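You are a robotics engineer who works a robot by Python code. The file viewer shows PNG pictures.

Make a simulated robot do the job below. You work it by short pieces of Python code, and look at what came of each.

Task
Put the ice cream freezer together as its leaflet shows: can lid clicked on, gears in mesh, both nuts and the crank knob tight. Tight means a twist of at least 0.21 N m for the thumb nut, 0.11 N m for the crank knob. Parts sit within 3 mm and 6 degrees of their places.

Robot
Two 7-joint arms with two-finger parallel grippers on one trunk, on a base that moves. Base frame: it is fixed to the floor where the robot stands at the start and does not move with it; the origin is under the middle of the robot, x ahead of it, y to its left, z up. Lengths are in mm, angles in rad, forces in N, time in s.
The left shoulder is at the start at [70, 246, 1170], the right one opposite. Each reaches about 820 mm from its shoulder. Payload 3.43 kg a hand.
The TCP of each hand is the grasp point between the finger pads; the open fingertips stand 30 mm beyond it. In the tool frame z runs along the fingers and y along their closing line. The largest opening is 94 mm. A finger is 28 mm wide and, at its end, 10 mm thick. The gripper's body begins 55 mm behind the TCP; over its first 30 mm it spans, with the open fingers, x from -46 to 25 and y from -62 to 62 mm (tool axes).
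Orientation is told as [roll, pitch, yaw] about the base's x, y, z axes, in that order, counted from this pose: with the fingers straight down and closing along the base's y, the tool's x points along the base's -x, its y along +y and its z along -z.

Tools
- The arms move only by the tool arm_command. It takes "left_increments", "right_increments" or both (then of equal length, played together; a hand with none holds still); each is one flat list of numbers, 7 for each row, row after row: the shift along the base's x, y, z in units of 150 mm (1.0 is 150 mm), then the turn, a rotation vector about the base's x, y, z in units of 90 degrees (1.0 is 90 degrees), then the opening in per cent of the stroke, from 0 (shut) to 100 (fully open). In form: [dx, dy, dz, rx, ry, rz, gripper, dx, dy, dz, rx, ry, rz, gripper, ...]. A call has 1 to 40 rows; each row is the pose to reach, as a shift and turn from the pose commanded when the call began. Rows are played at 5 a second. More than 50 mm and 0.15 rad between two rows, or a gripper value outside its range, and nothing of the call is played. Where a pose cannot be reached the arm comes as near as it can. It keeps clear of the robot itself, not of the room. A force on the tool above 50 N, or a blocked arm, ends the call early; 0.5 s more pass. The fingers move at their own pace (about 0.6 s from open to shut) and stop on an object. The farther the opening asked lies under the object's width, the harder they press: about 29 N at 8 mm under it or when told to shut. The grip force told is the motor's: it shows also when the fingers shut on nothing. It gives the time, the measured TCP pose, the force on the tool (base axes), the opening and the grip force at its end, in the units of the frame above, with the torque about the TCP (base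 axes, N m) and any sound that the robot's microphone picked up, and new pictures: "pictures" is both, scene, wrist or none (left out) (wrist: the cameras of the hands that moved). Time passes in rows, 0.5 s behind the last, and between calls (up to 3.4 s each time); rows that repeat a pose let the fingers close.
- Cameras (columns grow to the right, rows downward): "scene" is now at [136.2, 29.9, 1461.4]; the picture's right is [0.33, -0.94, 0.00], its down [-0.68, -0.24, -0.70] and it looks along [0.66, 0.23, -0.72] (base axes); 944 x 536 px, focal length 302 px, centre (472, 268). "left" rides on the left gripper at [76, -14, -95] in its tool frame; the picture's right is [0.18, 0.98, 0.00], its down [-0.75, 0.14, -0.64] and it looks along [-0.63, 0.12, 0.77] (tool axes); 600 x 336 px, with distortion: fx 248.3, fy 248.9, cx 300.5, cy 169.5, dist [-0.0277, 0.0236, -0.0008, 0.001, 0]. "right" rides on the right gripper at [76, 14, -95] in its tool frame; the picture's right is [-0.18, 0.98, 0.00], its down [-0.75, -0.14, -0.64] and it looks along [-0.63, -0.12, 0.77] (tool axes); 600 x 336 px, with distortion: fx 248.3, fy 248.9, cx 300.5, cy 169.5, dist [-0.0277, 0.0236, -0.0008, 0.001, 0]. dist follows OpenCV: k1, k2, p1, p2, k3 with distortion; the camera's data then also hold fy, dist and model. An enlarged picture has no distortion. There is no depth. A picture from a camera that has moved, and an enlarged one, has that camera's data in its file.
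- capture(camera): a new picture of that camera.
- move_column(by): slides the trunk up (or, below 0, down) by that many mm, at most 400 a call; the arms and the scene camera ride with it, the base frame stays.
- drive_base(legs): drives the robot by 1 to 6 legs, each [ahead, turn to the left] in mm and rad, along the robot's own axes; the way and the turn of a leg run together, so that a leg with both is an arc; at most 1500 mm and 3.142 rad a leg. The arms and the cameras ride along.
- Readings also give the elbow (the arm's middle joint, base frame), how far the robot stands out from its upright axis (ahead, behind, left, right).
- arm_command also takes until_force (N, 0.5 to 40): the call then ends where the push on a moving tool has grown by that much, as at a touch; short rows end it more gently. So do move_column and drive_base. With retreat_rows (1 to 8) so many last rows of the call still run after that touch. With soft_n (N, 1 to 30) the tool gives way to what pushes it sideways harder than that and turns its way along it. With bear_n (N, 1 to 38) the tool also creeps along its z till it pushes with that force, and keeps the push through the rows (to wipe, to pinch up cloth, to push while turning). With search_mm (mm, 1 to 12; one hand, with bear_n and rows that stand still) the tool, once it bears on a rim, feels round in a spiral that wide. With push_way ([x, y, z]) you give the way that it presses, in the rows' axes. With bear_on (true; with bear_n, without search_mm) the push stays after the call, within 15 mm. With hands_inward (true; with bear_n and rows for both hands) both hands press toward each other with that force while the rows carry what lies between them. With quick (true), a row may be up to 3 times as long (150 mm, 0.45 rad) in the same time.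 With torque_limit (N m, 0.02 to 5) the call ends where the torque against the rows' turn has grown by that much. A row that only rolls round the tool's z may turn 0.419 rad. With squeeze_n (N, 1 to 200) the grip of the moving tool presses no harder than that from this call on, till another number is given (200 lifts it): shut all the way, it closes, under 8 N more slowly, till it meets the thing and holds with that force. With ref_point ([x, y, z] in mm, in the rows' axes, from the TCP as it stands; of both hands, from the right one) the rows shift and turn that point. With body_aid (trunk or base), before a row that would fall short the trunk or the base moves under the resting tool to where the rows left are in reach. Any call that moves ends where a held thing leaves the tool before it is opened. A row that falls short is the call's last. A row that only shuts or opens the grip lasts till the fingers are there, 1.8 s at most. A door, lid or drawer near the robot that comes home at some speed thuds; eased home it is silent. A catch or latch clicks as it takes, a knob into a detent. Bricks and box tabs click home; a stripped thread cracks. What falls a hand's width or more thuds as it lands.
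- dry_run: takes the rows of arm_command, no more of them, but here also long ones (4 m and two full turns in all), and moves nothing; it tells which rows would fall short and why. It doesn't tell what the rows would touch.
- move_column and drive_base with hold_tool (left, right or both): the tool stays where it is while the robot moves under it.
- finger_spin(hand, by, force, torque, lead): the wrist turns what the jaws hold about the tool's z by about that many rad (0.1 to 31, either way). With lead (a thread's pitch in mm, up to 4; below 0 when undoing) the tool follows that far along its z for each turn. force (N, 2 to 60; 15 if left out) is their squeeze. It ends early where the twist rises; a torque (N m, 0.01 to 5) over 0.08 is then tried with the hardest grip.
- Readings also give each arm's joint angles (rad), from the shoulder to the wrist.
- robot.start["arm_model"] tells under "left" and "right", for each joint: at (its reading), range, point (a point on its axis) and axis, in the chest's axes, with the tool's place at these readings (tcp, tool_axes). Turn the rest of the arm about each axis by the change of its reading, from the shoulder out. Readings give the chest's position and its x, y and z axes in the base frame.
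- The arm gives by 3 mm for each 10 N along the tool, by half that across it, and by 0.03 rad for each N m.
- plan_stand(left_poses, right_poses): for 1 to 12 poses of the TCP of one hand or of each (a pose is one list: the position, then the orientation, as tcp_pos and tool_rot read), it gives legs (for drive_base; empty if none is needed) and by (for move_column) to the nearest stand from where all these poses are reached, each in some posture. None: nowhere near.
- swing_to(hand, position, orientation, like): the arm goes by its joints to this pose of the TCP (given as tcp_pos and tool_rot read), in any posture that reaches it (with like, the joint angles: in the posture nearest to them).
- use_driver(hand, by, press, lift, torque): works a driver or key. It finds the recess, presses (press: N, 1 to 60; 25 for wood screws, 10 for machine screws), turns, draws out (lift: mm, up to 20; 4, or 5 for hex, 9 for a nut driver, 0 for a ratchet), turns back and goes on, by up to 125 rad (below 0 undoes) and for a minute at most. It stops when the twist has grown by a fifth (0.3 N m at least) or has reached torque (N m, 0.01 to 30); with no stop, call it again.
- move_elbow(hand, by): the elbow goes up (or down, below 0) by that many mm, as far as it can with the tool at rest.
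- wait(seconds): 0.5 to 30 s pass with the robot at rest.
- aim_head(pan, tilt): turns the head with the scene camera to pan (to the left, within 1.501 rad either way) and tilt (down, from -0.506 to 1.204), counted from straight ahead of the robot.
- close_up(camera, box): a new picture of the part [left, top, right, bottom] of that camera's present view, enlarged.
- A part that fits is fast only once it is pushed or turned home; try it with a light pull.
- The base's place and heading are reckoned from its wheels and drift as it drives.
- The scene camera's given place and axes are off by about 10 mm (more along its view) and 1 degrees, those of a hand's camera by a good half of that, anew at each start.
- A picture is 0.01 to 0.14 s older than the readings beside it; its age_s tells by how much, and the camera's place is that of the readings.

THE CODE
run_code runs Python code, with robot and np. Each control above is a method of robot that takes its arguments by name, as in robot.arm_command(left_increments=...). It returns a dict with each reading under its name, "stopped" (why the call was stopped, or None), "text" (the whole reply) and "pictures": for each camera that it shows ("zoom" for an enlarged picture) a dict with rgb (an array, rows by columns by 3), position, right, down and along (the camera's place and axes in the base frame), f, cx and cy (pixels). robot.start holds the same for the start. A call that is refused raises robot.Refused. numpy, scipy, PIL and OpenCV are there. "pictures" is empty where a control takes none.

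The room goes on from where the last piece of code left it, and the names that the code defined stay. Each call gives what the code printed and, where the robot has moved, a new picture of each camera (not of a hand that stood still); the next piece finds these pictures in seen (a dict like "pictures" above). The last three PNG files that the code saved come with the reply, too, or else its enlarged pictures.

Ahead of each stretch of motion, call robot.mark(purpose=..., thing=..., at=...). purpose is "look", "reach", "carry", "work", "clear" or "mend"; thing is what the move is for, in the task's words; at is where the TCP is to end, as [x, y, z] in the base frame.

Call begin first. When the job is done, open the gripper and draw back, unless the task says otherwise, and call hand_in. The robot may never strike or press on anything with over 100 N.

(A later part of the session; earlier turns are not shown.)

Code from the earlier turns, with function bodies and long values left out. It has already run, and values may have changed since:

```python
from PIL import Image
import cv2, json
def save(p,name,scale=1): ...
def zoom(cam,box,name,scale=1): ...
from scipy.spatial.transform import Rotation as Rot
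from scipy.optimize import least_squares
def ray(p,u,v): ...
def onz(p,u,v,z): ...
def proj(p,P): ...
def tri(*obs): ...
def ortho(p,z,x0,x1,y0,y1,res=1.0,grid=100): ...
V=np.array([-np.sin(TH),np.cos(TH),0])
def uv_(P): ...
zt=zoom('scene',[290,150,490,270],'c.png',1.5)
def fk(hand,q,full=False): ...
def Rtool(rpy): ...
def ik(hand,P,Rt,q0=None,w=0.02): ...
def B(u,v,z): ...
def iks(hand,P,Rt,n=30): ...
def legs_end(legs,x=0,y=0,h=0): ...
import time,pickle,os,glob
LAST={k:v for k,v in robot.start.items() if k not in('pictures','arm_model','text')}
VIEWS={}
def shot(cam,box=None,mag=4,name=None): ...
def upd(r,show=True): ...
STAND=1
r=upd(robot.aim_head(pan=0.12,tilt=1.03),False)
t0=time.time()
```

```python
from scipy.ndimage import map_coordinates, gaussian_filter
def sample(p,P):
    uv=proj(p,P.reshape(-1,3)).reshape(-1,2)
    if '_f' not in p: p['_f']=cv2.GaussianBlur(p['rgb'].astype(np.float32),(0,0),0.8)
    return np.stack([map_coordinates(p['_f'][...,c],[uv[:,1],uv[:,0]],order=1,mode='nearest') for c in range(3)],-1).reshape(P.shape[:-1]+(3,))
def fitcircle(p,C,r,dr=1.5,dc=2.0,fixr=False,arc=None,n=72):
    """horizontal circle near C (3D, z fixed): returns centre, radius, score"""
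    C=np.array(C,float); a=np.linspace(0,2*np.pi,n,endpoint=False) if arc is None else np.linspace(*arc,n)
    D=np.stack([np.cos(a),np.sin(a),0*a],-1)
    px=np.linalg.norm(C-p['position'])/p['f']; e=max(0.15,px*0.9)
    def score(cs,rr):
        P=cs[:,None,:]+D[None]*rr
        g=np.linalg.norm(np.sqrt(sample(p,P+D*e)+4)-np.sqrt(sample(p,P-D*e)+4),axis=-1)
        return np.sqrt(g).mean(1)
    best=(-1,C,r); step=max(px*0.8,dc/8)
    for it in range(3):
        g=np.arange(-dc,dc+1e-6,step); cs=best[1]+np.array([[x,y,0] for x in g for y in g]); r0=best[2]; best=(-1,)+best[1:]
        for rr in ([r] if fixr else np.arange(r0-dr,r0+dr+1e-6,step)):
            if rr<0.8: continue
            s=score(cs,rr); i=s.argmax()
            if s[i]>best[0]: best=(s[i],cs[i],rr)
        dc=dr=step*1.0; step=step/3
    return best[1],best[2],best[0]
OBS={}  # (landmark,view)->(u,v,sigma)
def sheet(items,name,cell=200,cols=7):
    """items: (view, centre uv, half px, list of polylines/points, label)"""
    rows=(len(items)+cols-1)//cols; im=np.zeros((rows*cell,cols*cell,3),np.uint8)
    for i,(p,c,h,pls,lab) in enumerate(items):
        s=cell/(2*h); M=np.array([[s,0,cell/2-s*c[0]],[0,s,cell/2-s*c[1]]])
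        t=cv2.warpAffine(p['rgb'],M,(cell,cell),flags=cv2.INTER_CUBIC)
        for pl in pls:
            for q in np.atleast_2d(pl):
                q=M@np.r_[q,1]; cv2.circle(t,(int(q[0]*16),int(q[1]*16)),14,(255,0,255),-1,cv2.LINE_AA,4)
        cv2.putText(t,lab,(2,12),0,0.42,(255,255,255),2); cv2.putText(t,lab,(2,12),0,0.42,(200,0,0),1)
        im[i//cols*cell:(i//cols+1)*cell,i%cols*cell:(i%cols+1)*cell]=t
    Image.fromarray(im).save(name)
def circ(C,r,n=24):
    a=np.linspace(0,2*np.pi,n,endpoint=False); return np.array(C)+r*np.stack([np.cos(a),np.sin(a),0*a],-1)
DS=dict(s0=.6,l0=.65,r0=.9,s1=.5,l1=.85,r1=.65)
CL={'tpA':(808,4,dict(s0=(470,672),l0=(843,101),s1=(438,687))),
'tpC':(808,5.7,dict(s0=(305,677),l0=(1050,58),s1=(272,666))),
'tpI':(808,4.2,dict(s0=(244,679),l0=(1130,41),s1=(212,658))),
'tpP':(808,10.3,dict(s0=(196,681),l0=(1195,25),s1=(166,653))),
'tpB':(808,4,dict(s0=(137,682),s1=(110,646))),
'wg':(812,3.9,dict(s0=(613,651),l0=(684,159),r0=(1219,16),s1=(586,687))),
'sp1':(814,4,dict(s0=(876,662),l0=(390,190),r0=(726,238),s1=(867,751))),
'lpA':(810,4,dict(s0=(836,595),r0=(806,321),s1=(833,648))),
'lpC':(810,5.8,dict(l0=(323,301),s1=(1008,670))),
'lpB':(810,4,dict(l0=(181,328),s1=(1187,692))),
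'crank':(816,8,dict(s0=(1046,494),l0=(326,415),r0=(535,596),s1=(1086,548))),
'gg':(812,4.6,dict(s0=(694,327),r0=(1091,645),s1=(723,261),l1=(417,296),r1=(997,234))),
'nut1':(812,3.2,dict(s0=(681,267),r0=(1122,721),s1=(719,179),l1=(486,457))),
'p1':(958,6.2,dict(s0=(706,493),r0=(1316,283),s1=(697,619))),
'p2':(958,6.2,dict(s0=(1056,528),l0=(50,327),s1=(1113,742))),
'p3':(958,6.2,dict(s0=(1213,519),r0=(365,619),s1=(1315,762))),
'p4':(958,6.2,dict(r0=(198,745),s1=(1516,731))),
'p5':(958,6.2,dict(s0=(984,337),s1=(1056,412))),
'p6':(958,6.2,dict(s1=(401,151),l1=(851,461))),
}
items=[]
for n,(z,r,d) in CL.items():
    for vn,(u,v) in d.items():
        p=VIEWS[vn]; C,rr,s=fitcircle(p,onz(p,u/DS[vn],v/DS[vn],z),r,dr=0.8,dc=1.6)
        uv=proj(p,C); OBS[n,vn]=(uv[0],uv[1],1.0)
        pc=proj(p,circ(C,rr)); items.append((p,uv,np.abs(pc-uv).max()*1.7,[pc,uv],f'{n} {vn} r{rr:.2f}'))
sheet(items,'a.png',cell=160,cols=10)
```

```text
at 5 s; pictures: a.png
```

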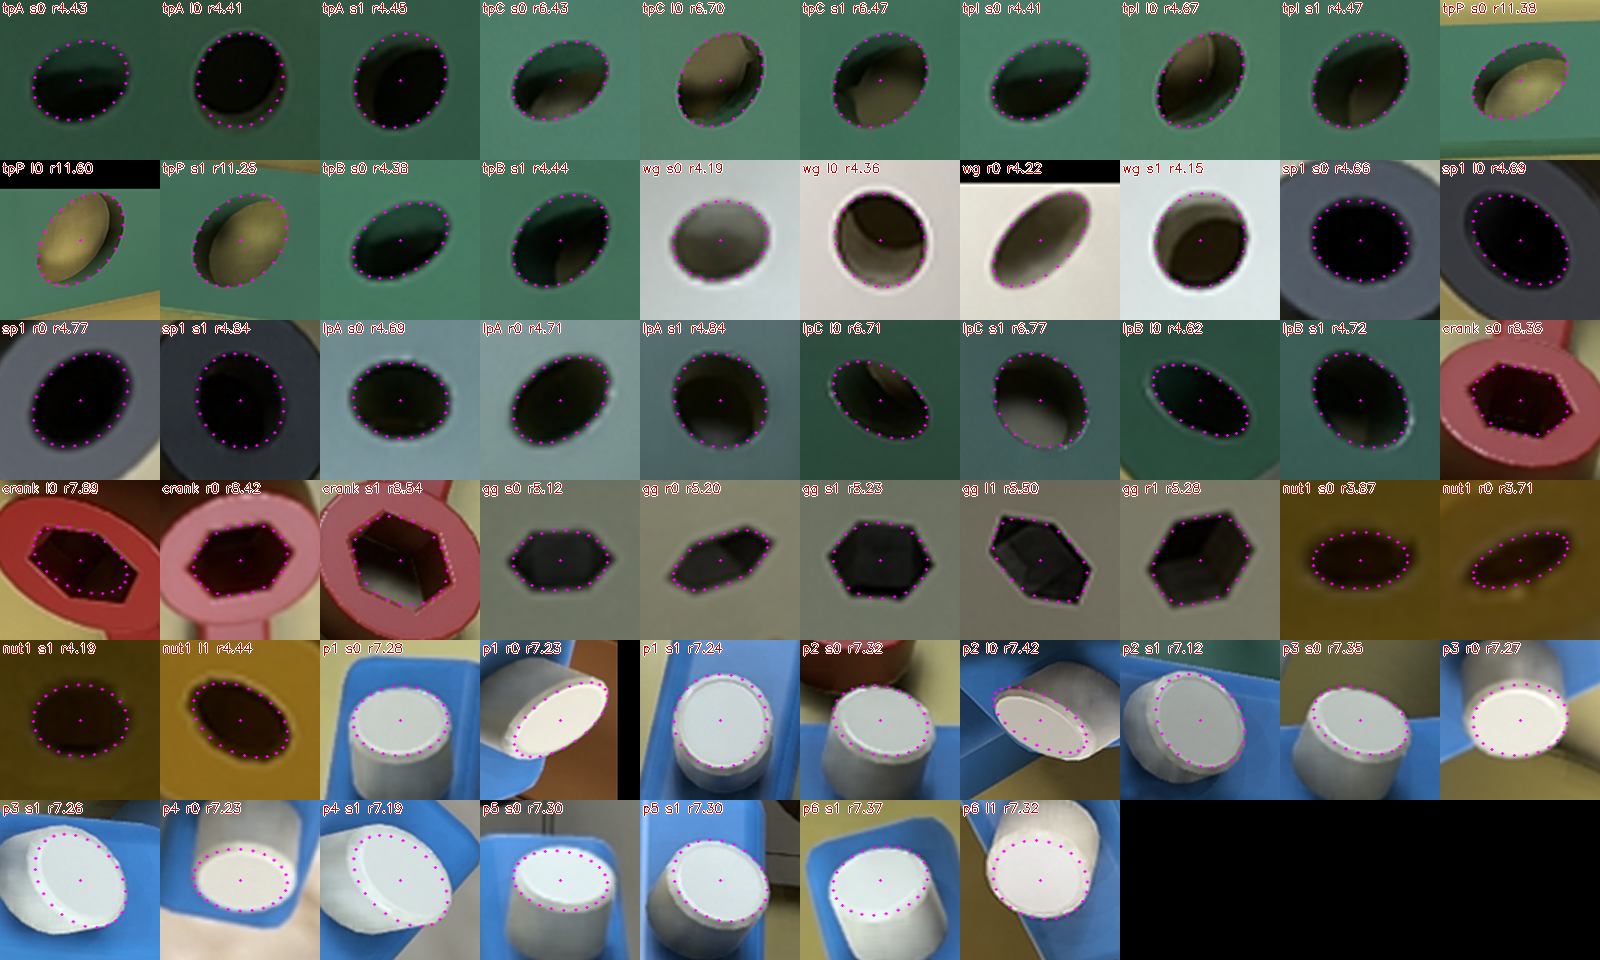

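```python
for n in ['crank']+['p%d'%i for i in range(1,7)]:
    z,r,d=CL[n]
    for vn in d:
        p=VIEWS[vn]; u,v,_=OBS[n,vn]
        C,rr,s=fitcircle(p,onz(p,u,v,z),15.5 if n=='crank' else 7.5,dr=1.0 if n=='crank' else .3,dc=1.2)
        uv=proj(p,C); OBS[n,vn]=(uv[0],uv[1],1.5 if n=='crank' else 2.0)
        if n=='crank': print(vn,rr)
rimv={'s1':{0:(653,342),1:(647,297),2:(620,255),3:(575,226),4:(523,213),5:(470,215),6:(415,234),7:(372,263),8:(336,303),9:(317,353),10:(317,403),11:(341,451),12:(383,488),13:(441,507),14:(507,503),15:(570,479),16:(613,440),17:(643,393)}}
p=VIEWS['s1']; pts=np.array([onz(p,u*2,v*2,975) for u,v in rimv['s1'].values()])
def poly(q,k): a=q[3]+np.radians(20)*np.asarray(k); return np.stack([q[0]+q[2]*np.cos(a),q[1]+q[2]*np.sin(a)],-1)
s=least_squares(lambda q:(poly(q,np.arange(18))-pts[:,:2]).ravel(),[640,400,104,-1]); print(s.x,np.abs(s.fun).max()); tq=s.x
items=[]; RV={}
for vn in VIEWS:
    p=VIEWS[vn]
    for k in range(18):
        uv=proj(p,np.r_[poly(tq,k),975])
        if 20<uv[0]<p['rgb'].shape[1]-20 and 20<uv[1]<p['rgb'].shape[0]-20: RV[k,vn]=uv
def overlay(p,pts,box=None,scale=1,name='a.png',labels=None,rad=2,ticks=True,gain=1.0):
    h,w=p['rgb'].shape[:2]
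    if box is None: box=[0,0,w,h]
    M=np.array([[scale,0,-scale*box[0]],[0,scale,-scale*box[1]]],float)
    im=cv2.warpAffine(p['rgb'],M,(int((box[2]-box[0])*scale),int((box[3]-box[1])*scale)),flags=cv2.INTER_CUBIC if scale>=1 else cv2.INTER_AREA)
    if gain!=1: im=(255*(im/255.)**(1/gain)).astype(np.uint8)
    for i,q in enumerate(np.atleast_2d(pts) if len(pts) else []):
        q=M@np.r_[q,1]
        if abs(q).max()>1e4: continue
        cv2.circle(im,(int(q[0]*16),int(q[1]*16)),int(rad*16),(255,0,255),-1,cv2.LINE_AA,4)
        if labels is not None: cv2.putText(im,str(labels[i]),(int(q[0])+4,int(q[1])-4),0,0.5,(0,255,255),1)
    if name: Image.fromarray(im).save(name)
    return im
for vn,nm in (('l0','a.png'),('l1','b.png'),('r1','c.png')):
    ks=[k for k,v in RV if v==vn]; overlay(VIEWS[vn],[RV[k,vn] for k in ks],scale=DS[vn],name=nm,labels=ks)
```

```text
s0 15.785462313573314
l0 15.946577269235009
r0 15.973501507638264
s1 15.737160653118533
[639.5  410.99 102.86  -1.03] 2.4397933089461503
at 5 s; pictures: a.png, b.png, c.png
```

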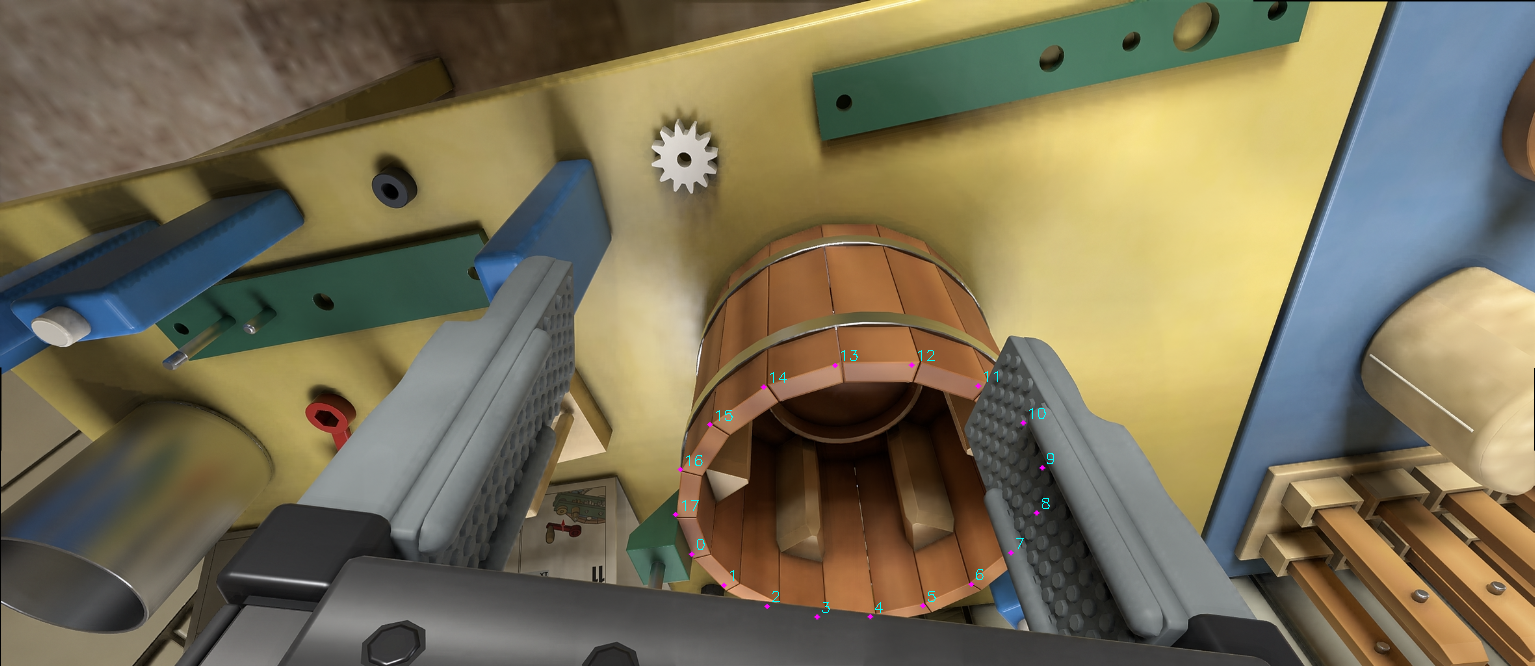

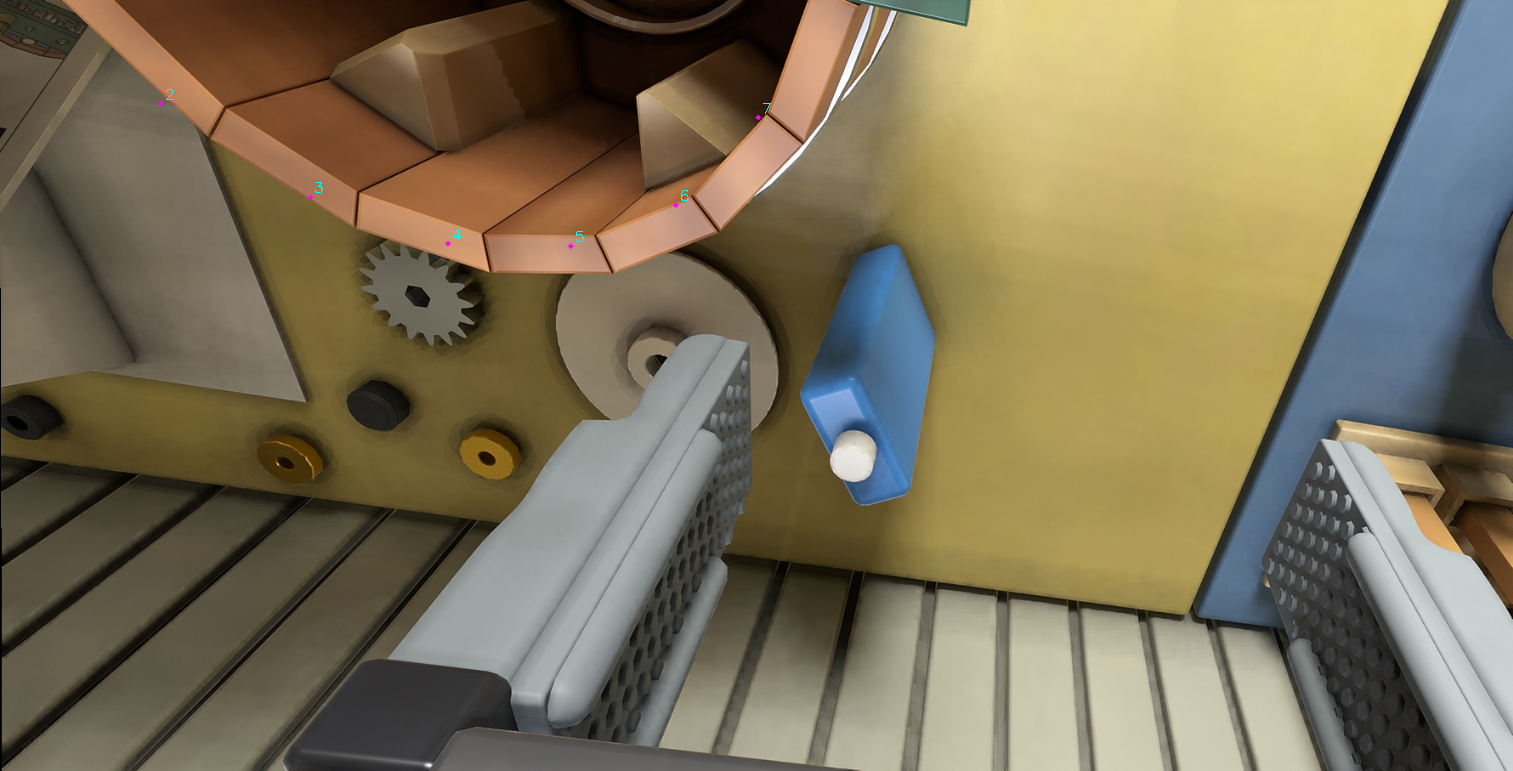

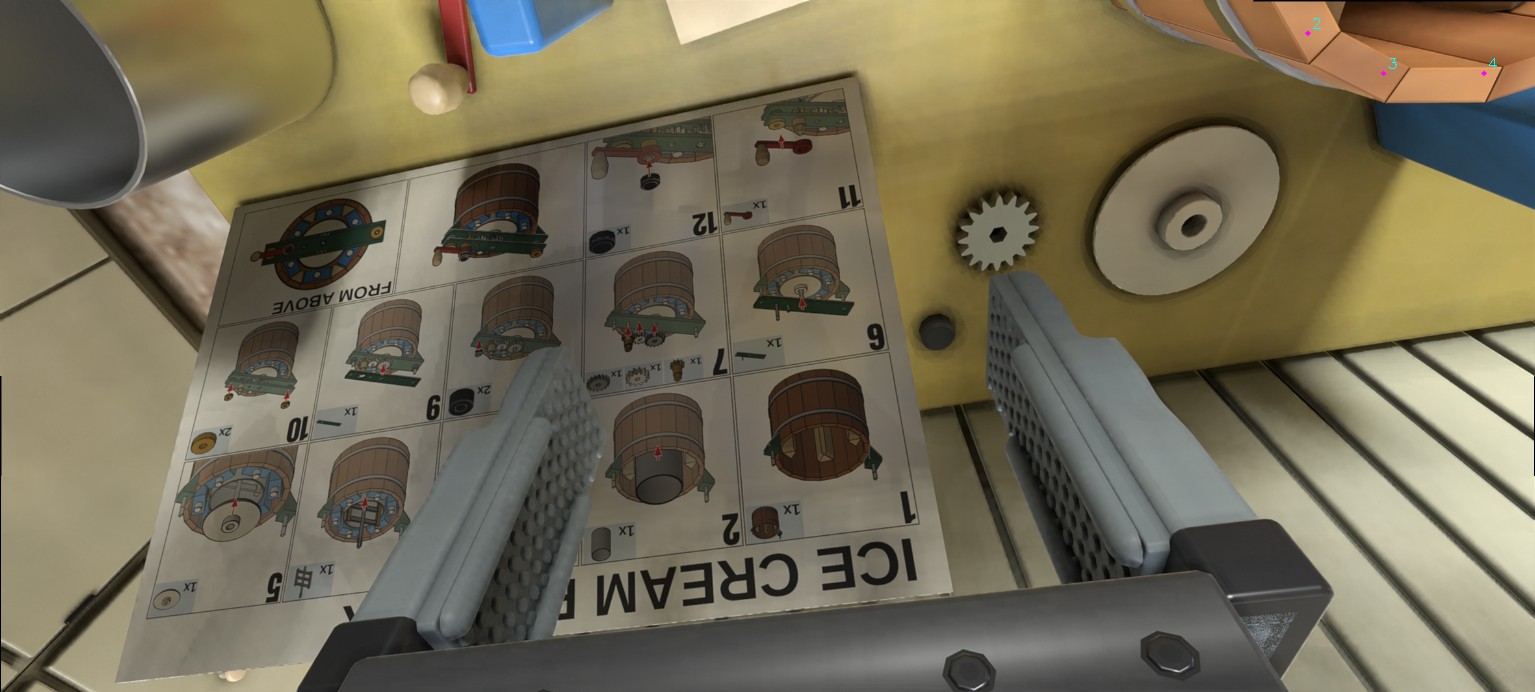

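```python
rimv['l0']={12:(918,361),13:(841,362),14:(767,384),15:(712,422),16:(682,470),17:(677,516),5:(929,611),6:(976,589)}
rimv['l1']={2:(212,137),3:(356,227),4:(490,272),5:(613,272),6:(719,231),7:(804,141)}
rimv['r1']={2:(1308,63),3:(1387,101),4:(1487,102)}
rimv['s0']={}
for u,v in [(487,592),(494,650),(543,705),(622,737),(722,752),(828,738),(921,698),(992,641),(1031,579),(1031,519),(1011,468),(956,425),(884,403)]:
    P=onz(zt,u/1.5,v/1.5,975); k=int(np.argmin(np.linalg.norm(poly(tq,np.arange(18))-P[:2],axis=1))); rimv['s0'][k]=tuple(proj(VIEWS['s0'],P)*.6)
def snaprim(p,k,uv,zr=975,q=None,dc=1.2):
    q=tq if q is None else q
    C=onz(p,*uv,zr); v0=np.r_[poly(q,k),0]; px=np.linalg.norm(C-p['position'])/p['f']; e=max(.25,px*1.2)
    Es=[];Ns=[]
    for j in (k-1,k+1):
        d=np.r_[poly(q,j),0]-v0; d/=np.linalg.norm(d)
        for t in np.linspace(2,14,12): Es.append(d*t); Ns.append([-d[1],d[0],0])
    Es=np.array(Es);Ns=np.array(Ns); d=np.r_[q[:2],0]-v0; d/=np.linalg.norm(d); Ss=np.outer(np.linspace(1,8,12),d); n=np.array([-d[1],d[0],0])
    step=.2
    for it in range(2):
        g=np.arange(-dc,dc+1e-6,step); cs=C+np.array([[x,y,0] for x in g for y in g])
        P=cs[:,None]+Es; a=np.sqrt(np.linalg.norm(np.sqrt(sample(p,P+Ns*e)+4)-np.sqrt(sample(p,P-Ns*e)+4),axis=-1)).mean(1)
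        P=cs[:,None]+Ss; f=lambda X:np.sqrt(sample(p,X).mean(-1)+4); b=(np.minimum(f(P+n*(e+.5)),f(P-n*(e+.5)))-f(P)).mean(1)
        C=cs[(a+.5*b).argmax()]; dc=step; step/=4
    return proj(p,C)
items=[]
for vn,d in rimv.items():
    for k,(u,v) in d.items():
        p=VIEWS[vn]; uv=snaprim(p,k,(u/DS[vn],v/DS[vn])); OBS['rim%d'%k,vn]=(*uv,1.2); items.append((p,uv,25,[uv],f'{k} {vn}'))
sheet(items,'a.png',cell=140,cols=11)
# leaflet features
A0=np.array(B(836,-69,802)); A1=np.array(B(945,-69,1080)); e2=(A1-A0)/np.linalg.norm(A1-A0)
def rectleaf(p):
    a,b=np.meshgrid(np.arange(-30,450,.3),np.arange(340,-30,-.3)); P=A0+a[...,None]*(-V)+b[...,None]*e2
    uv=proj(p,P.reshape(-1,3)).reshape(a.shape+(2,)).astype(np.float32)
    g=cv2.cvtColor(cv2.remap(p['rgb'],uv[...,0],uv[...,1],cv2.INTER_CUBIC),cv2.COLOR_RGB2GRAY)
    return cv2.createCLAHE(2.0,(8,8)).apply(g),uv
RL={vn:rectleaf(VIEWS[vn]) for vn in ('s0','s1','r1')}
Image.fromarray(np.hstack([RL[v][0] for v in RL])).resize((1600,411)).save('b.png')
sift=cv2.SIFT_create(4000); KP={v:sift.detectAndCompute(RL[v][0],None) for v in RL}
Hs={}
for v in ('s0','r1'):
    m=[a for a,b in cv2.BFMatcher().knnMatch(KP['s1'][1],KP[v][1],k=2) if a.distance<.7*b.distance]
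    a=np.float32([KP['s1'][0][x.queryIdx].pt for x in m]); b=np.float32([KP[v][0][x.trainIdx].pt for x in m])
    H,inl=cv2.findHomography(a,b,cv2.RANSAC,1.5); Hs[v]=H; print(v,len(m),inl.sum(),a[inl.ravel()>0].min(0),a[inl.ravel()>0].max(0))
```

```text
s0 735 483 [ 87.36 117.57] [1333.   987.1]
r1 934 629 [ 83.07 145.03] [1342.37 1066.48]
at 5 s; pictures: a.png, b.png
```

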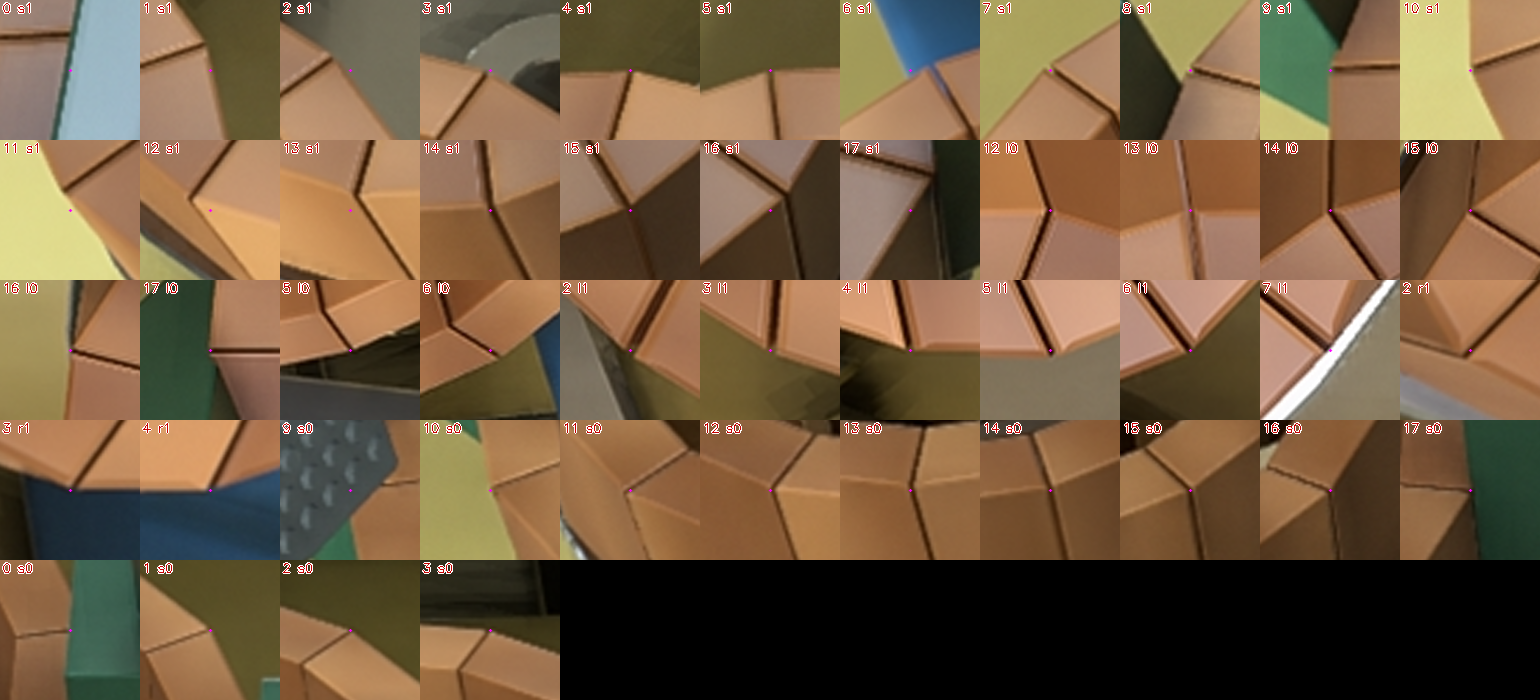

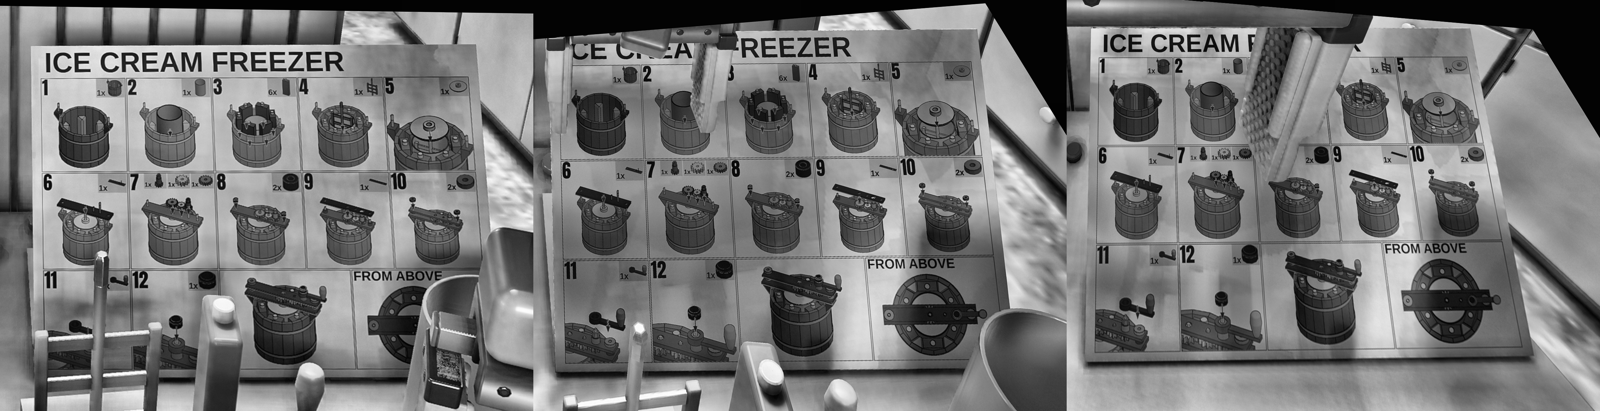

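```python
del OBS['rim9','s0']
items=[]
for k,(u,v) in rimv['s1'].items():
    p=VIEWS['s1']; uv=snaprim(p,k,(u*2,v*2),dc=5); OBS['rim%d'%k,'s1']=(*uv,1.2); items.append((p,uv,25,[uv],f'{k}'))
sheet(items,'a.png',cell=140,cols=9)
i=0
for a in (200,700,1200):
    for b in (250,600,950):
        for v in ('s1','s0','r1'):
            q=np.array([a,b,1.]) if v=='s1' else Hs[v]@np.array([a,b,1.]); q=q[:2]/q[2]
            uv=[map_coordinates(RL[v][1][...,c],[[q[1]],[q[0]]],order=1)[0] for c in (0,1)]
            OBS['leaf%d'%i,v]=(*uv,0.8)
        i+=1
from scipy.sparse import lil_matrix
CAL={c:np.zeros(6) for c in('scene','left','right')}; ST={}; JIT={}; LM={}
def Rn(p):
    R=np.stack([p['right'],p['down'],p['along']],1); a,_,b=np.linalg.svd(R); return a@b
def posecorr(p,cal,st,jit):
    R=Rn(p); t=np.array(p['position'])+R@cal[:3]+jit[:3]; R=Rot.from_rotvec(jit[3:]).as_matrix()@R@Rot.from_rotvec(cal[3:]).as_matrix()
    if st is not None:
        c0=np.array([500,250,0.]); Rs=Rot.from_rotvec([0,0,st[2]]).as_matrix(); t=Rs@(t-c0)+c0+np.r_[st[:2],0]; R=Rs@R
    return R,t
def cv(p):
    """calibrated copy of a view, in the present stand's frame"""
    if isinstance(p,str): p=VIEWS[p]
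    R,t=posecorr(p,CAL[p['cam']],ST.get(p['stand']) if p['stand']!=STAND else None,JIT.get(p.get('name'),np.zeros(6)))
    if '_f' not in p: p['_f']=cv2.GaussianBlur(p['rgb'].astype(np.float32),(0,0),0.8)
    q=dict(p); q.update(position=t,right=R[:,0],down=R[:,1],along=R[:,2]); return q
EXTRA=[]   # functions of landmark dict -> residual arrays
def BA(verbose=True,jt=0.6,jr=0.0012):
    cnt={}
    for (n,v) in OBS: cnt.setdefault(n,[]).append(v)
    lms=[n for n in cnt if len(cnt[n])>=2]; vs=sorted({v for n in lms for v in cnt[n]}); sts=sorted({VIEWS[v]['stand'] for v in vs}-{STAND})
    for n in lms:
        if n not in LM: LM[n]=tri(*[(cv(v),*OBS[n,v][:2]) for v in cnt[n]])[0]
    cams=list(CAL); x0=np.r_[np.concatenate([CAL[c] for c in cams]),np.concatenate([ST.get(s,np.zeros(3)) for s in sts]) if sts else [],np.concatenate([JIT.get(v,np.zeros(6)) for v in vs]),np.concatenate([LM[n] for n in lms])]
    o1=18; o2=o1+3*len(sts); o3=o2+6*len(vs); li={n:i for i,n in enumerate(lms)}
    per={v:[n for n in lms if (n,v) in OBS] for v in vs}; arr={v:(np.array([li[n] for n in per[v]]),np.array([OBS[n,v] for n in per[v]])) for v in vs}
    sc_=np.r_[[8,8,8,.015,.015,.015],[5,5,5,.01,.01,.01],[5,5,5,.01,.01,.01],[15,15,.03]*len(sts),[jt,jt,jt,jr,jr,jr]*len(vs)]
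    def f(x,split=False):
        X=x[o3:].reshape(-1,3); res=[]
        for j,v in enumerate(vs):
            p=VIEWS[v]; ci=cams.index(p['cam']); st=None if p['stand']==STAND else x[o1+3*sts.index(p['stand']):][:3]
            R,t=posecorr(p,x[6*ci:6*ci+6],st,x[o2+6*j:o2+6*j+6]); ii,o=arr[v]; Q=(X[ii]-t)@R
            e=(Q[:,:2]/Q[:,2:]*p['f']+[p['cx'],p['cy']]-o[:,:2])/o[:,2:]
            res.append(e if split else (e/(1+(e**2).sum(1,keepdims=True)/9)**.25).ravel())
        if split: return res
        d={n:X[i] for n,i in li.items()}
        return np.r_[np.concatenate(res),x[:o3]/sc_,np.concatenate([np.ravel(g(d)) for g in EXTRA]) if EXTRA else []]
    xs=np.r_[sc_,np.full(3*len(lms),2.)]
    s=least_squares(f,x0,x_scale=xs,method='lm' ,max_nfev=15*len(x0)); x=s.x
    for i,c in enumerate(cams): CAL[c]=x[6*i:6*i+6]
    for i,k in enumerate(sts): ST[k]=x[o1+3*i:][:3]
    for i,v in enumerate(vs): JIT[v]=x[o2+6*i:][:6]
    for n,i in li.items(): LM[n]=x[o3+3*i:][:3]
    if verbose:
        sd=np.sqrt(np.diag(np.linalg.pinv(s.jac.T@s.jac)))
        for i,c in enumerate(cams): print(c,CAL[c][:3],np.degrees(CAL[c][3:]),'sd',sd[6*i:6*i+3],np.degrees(sd[6*i+3:6*i+6]))
        print('stands',{k:(v[:2],round(float(np.degrees(v[2])),2)) for k,v in ST.items()})
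        for v,e in zip(vs,f(x,True)):
            nr=np.linalg.norm(e,axis=1); print(v,len(e),'rms %.2f'%np.sqrt((nr**2).mean()),'jit',JIT[v][:3],np.degrees(JIT[v][3:]),[(n,round(float(a),1)) for n,a in zip(per[v],nr) if a>3])
def ex_rim(d):
    ks=[k for k in range(18) if 'rim%d'%k in d]; z=np.array([d['rim%d'%k][2] for k in ks]); return (z-z.mean())/.3
def ex_lvl(d):
    out=[]
    for grp,s in ((['tpA','tpB','tpC','tpI','tpP'],.2),(['lpA','lpB','lpC'],.2),(['p%d'%i for i in range(1,7)],.4),(['wg','gg'],.3)):
        z=np.array([d[n][2] for n in grp if n in d])
        if len(z): out+=list((z-z.mean())/s)
    return out
EXTRA[:]=[ex_rim,ex_lvl]
t0=time.time(); BA(); print(time.time()-t0)
for n,P in LM.items(): print(n,uv_(P),end='; ')
```

```text
scene [ 5.25 -1.18 -7.58] [-0.09 -0.86 -0.03] sd [3.28 2.95 3.44] [0.12 0.2  0.23]
left [-0.35 -0.05  2.88] [ 0.59 -0.29  0.03] sd [3.44 2.93 3.46] [0.15 0.2  0.23]
right [ 0.63 -3.34 -1.35] [ 0.07  0.02 -0.21] sd [3.31 3.2  3.34] [0.15 0.2  0.22]
stands {0: (array([1.81, 5.8 ]), 0.47)}
l0 18 rms 0.76 jit [-0.22 -0.03 -0.04] [-0.01  0.   -0.02] []
l1 9 rms 0.40 jit [0.22 0.12 0.01] [0.01 0.01 0.02] []
r0 9 rms 0.23 jit [0.13 0.2  0.03] [ 0.02 -0.02  0.  ] []
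r1 13 rms 0.19 jit [-0.1  -0.23 -0.04] [-0.03  0.01  0.  ] []
s0 36 rms 0.43 jit [ 0.09 -0.16  0.03] [-0.    0.01 -0.01] []
s1 44 rms 0.39 jit [-0.12  0.1   0.02] [ 0.01 -0.01  0.01] []
3.8341848850250244
tpA [570.67 181.67 807.72]; tpC [569.09 299.64 807.72]; tpI [568.48 342.5  807.74]; tpP [567.93 376.32 807.74]; tpB [567.51 417.8  807.74]; wg [583.81  81.18 810.86]; sp1 [ 568.36 -107.16  812.37]; lpA [631.23 -82.77 808.44]; lpC [ 632.24 -200.83  808.43]; lpB [ 633.13 -318.68  808.43]; crank [ 726.56 -260.63  812.17]; gg [949.87  31.51 810.77]; nut1 [1042.98   47.02  812.17]; p1 [601.73   7.46 958.32]; p2 [ 567.99 -208.57  958.27]; p3 [ 571.94 -306.63  958.32]; p4 [ 600.17 -409.28  958.24]; p5 [ 751.65 -193.84  958.26]; p6 [910.65 268.81 958.27]; rim0 [766.47  56.79 970.97]; rim1 [801.43  66.89 970.97]; rim2 [829.41  90.9  971.06]; rim3 [848.18 122.4  970.97]; rim4 [854.48 158.95 971.03]; rim5 [847.48 194.95 971.17]; rim6 [829.39 226.87 970.91]; rim7 [801.1  250.47 970.85]; rim10 [695.07 250.39 970.97]; rim11 [667.1  226.39 971.07]; rim12 [649.08 194.81 970.91]; rim13 [642.67 158.61 970.85]; rim14 [648.72 122.16 970.96]; rim15 [667.35  90.28 970.97]; rim16 [695.66  66.62 971.  ]; rim17 [730.31  54.39 970.98]; leaf0 [ 965.41 -101.99 1022.6 ]; leaf1 [912.49 -98.88 930.77]; leaf2 [862.13 -95.92 843.51]; leaf3 [ 966.51 -263.5  1020.83]; leaf4 [ 913.55 -256.31  929.15]; leaf5 [ 863.18 -249.47  842.  ]; leaf6 [ 967.58 -424.81 1019.1 ]; leaf7 [ 914.59 -413.53  927.55]; leaf8 [ 864.22 -402.81  840.51];
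at 5 s; pictures: a.png
```

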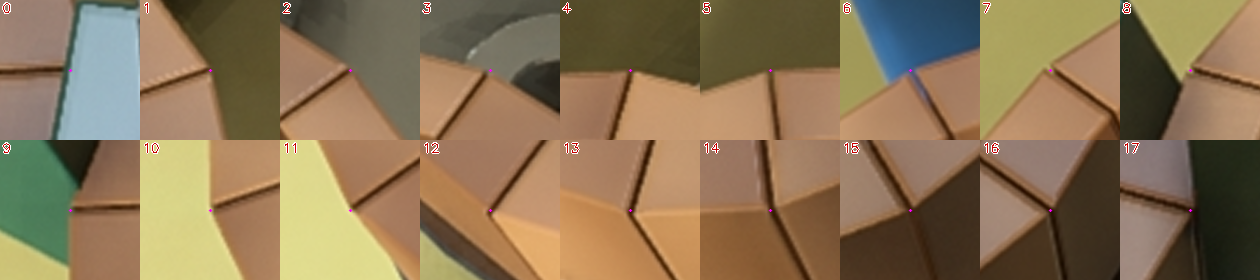

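```python
def toolT(rd,h): return np.array(rd[h+'_tcp_pos'],float),Rtool(rd[h+'_tool_rot'])
def t2w(rd,h,P): t,R=toolT(rd,h); return np.atleast_2d(P)@R.T+t
def fingerpts(w):
    out=[]
    for s in (-1,1):
        for x in (-14,14): out+=[[x,s*w/2,z] for z in np.arange(-20,31,5)]
        out+=[[x,s*w/2,30] for x in (-7,0,7)]
    return np.array(out,float)
ims=[]
for vn,h in (('l1','left'),('r1','right')):
    p=cv(vn); uv=proj(p,t2w(p['rd'],h,fingerpts(p['rd'][h+'_gripper_width'])))
    row=[]
    for half in (uv[:25],uv[25:]):
        c=half[-2]; row.append(overlay(p,half,[c[0]-175,c[1]-120,c[0]+175,c[1]+180],2,None,rad=2))
    ims.append(np.hstack([r[:598,:698] for r in row]))
Image.fromarray(np.vstack(ims)).save('a.png')
p=cv('s1'); pts=np.vstack([t2w(p['rd'],h,fingerpts(93.8)) for h in('left','right')]); uv=proj(p,pts)
overlay(p,uv,[0,0,700,320],2,'b.png'); overlay(p,uv,[1620,0,2380,360],2,'c.png')
```

```text
at 5 s; pictures: a.png, b.png, c.png
```

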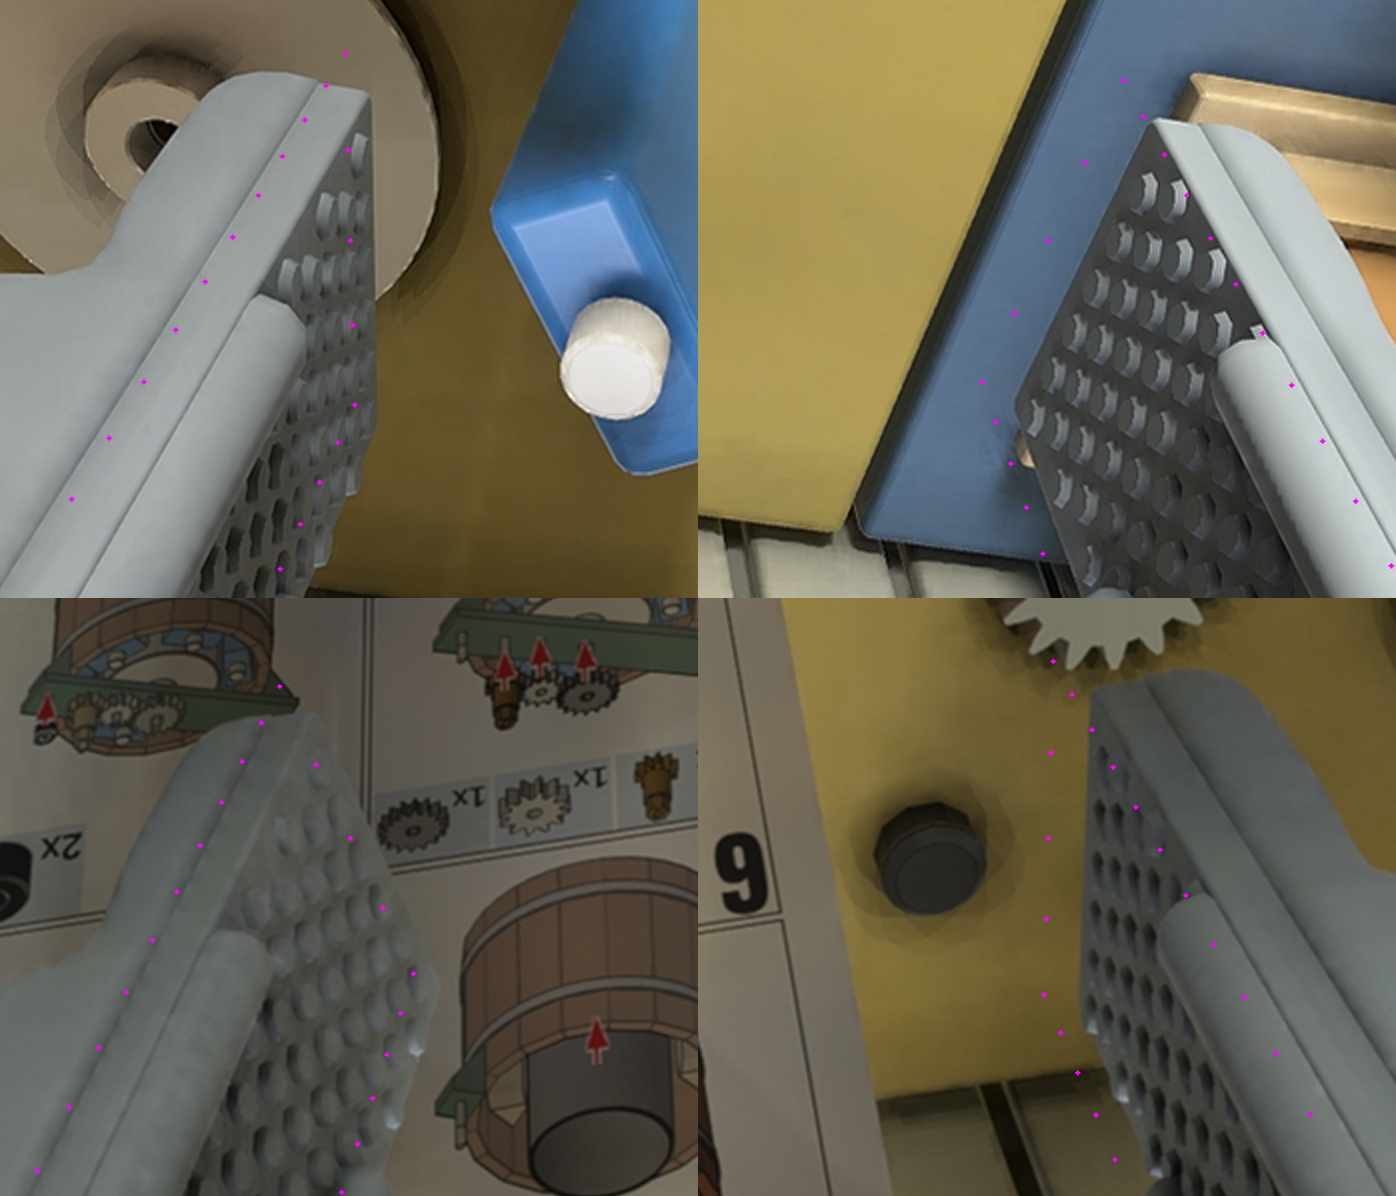

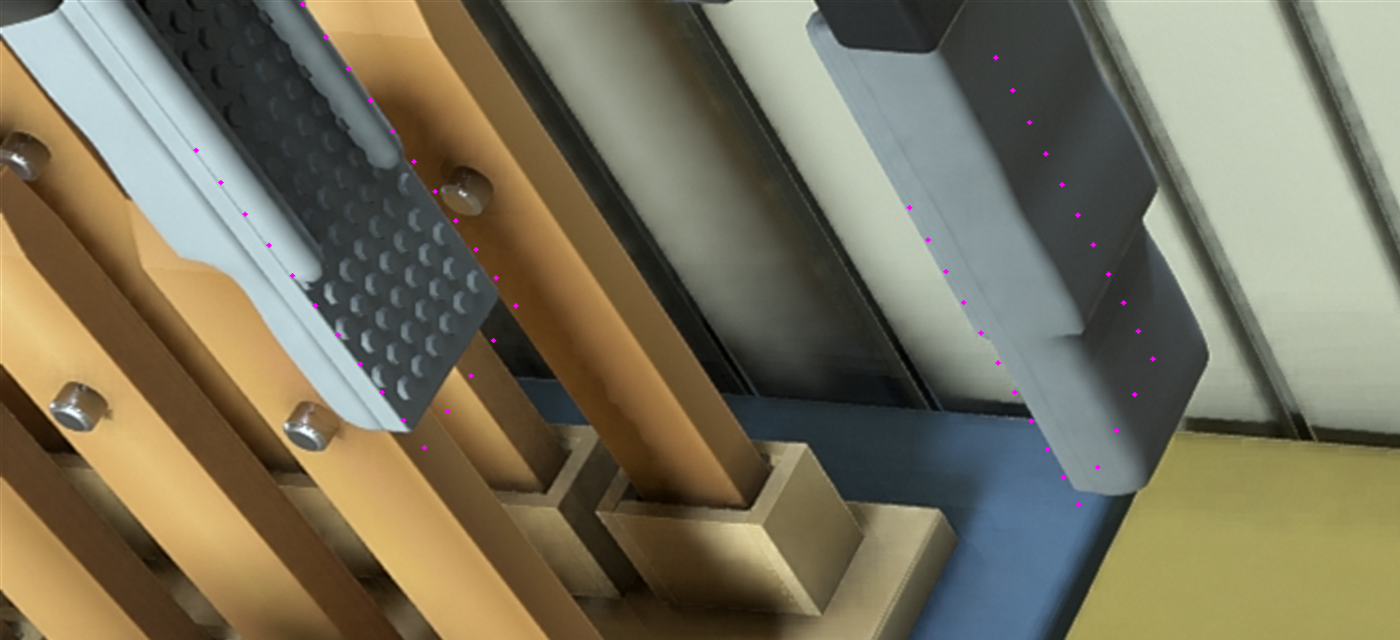

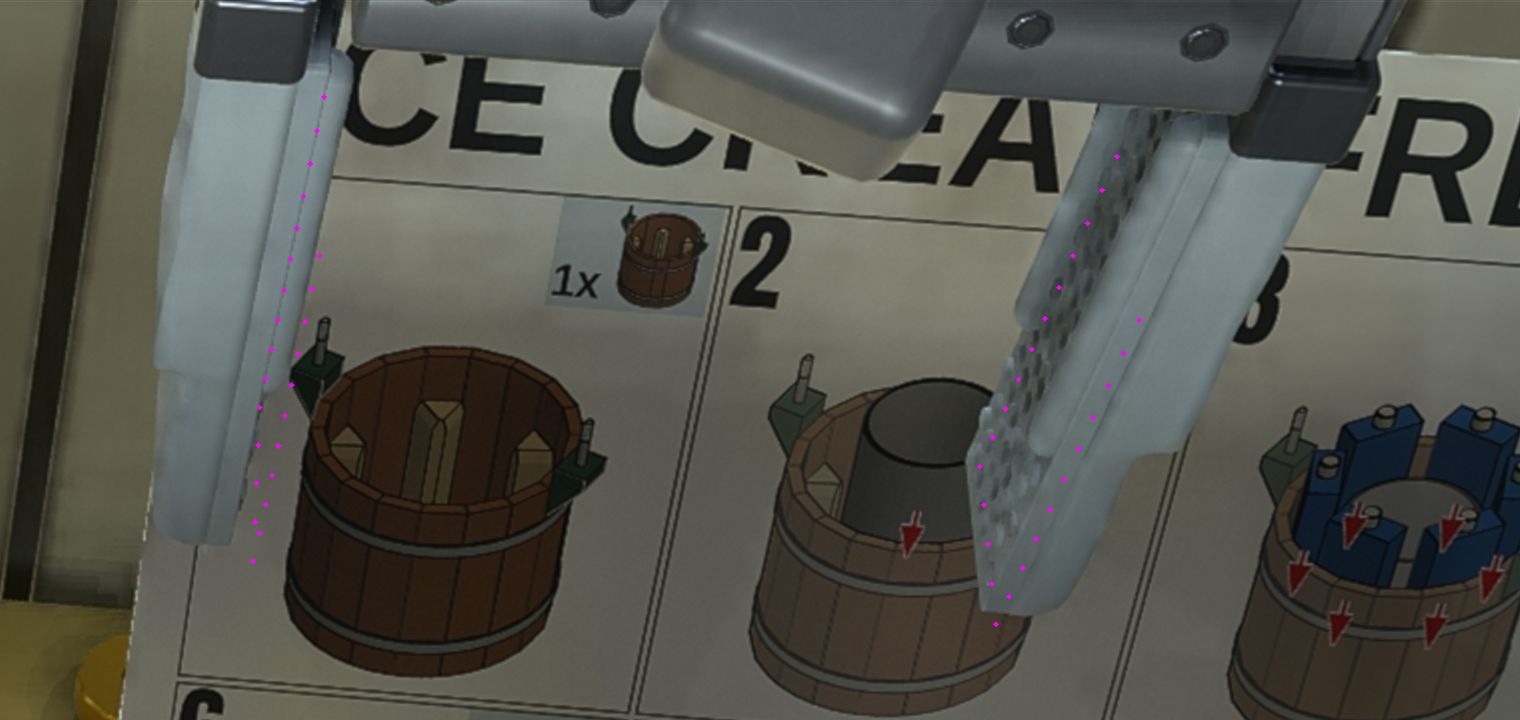

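```python
for vn in ('l0','l1','r0','r1'):
    p=VIEWS[vn]; t,R=toolT(p['rd'],p['cam']); print(vn,R.T@(p['position']-t),np.round(1000*(R.T@Rn(p)).ravel(),1), p['rd']['chest position'])
    q=p['rd'][p['cam']+'_joint angles']; P,Rt=fk(p['cam'],q); C=np.array(p['rd']['chest axes']).T
    print('   fk',R.T@(C@P+p['rd']['chest position']-t),1000*Rot.from_matrix(R.T@C@Rt).as_rotvec())
```

```text
l0 [ 76.09 -14.48 -95.81] [ 185.3 -752.5 -632.   982.7  142.1  118.9    0.3 -643.1  765.8] [-0.0, -0.1, 1169.2]
   fk [0.66 0.18 0.35] [0.2  0.89 0.29]
l1 [ 75.79 -14.97 -95.21] [ 183.  -751.8 -633.5  983.1  139.1  119.    -1.3 -644.5  764.6] [336.1, 109.9, 1169.8]
   fk [-2.51  0.53  0.24] [-1.71 -0.19  1.78]
r0 [ 76.82  15.12 -94.88] [-184.3 -754.1 -630.4  982.9 -140.2 -119.6    1.8 -641.7  767. ] [-0.0, -0.1, 1169.2]
   fk [0.45 0.99 1.  ] [ 0.95 -0.36  0.73]
r1 [ 75.82  13.95 -95.41] [-183.8 -753.  -631.9  983.  -142.  -116.7   -1.9 -642.5  766.2] [336.1, 109.9, 1169.8]
   fk [-2.04  0.87 -0.35] [-1.16 -1.16 -0.94]
at 5 s; pictures: none, as the robot has not moved
```

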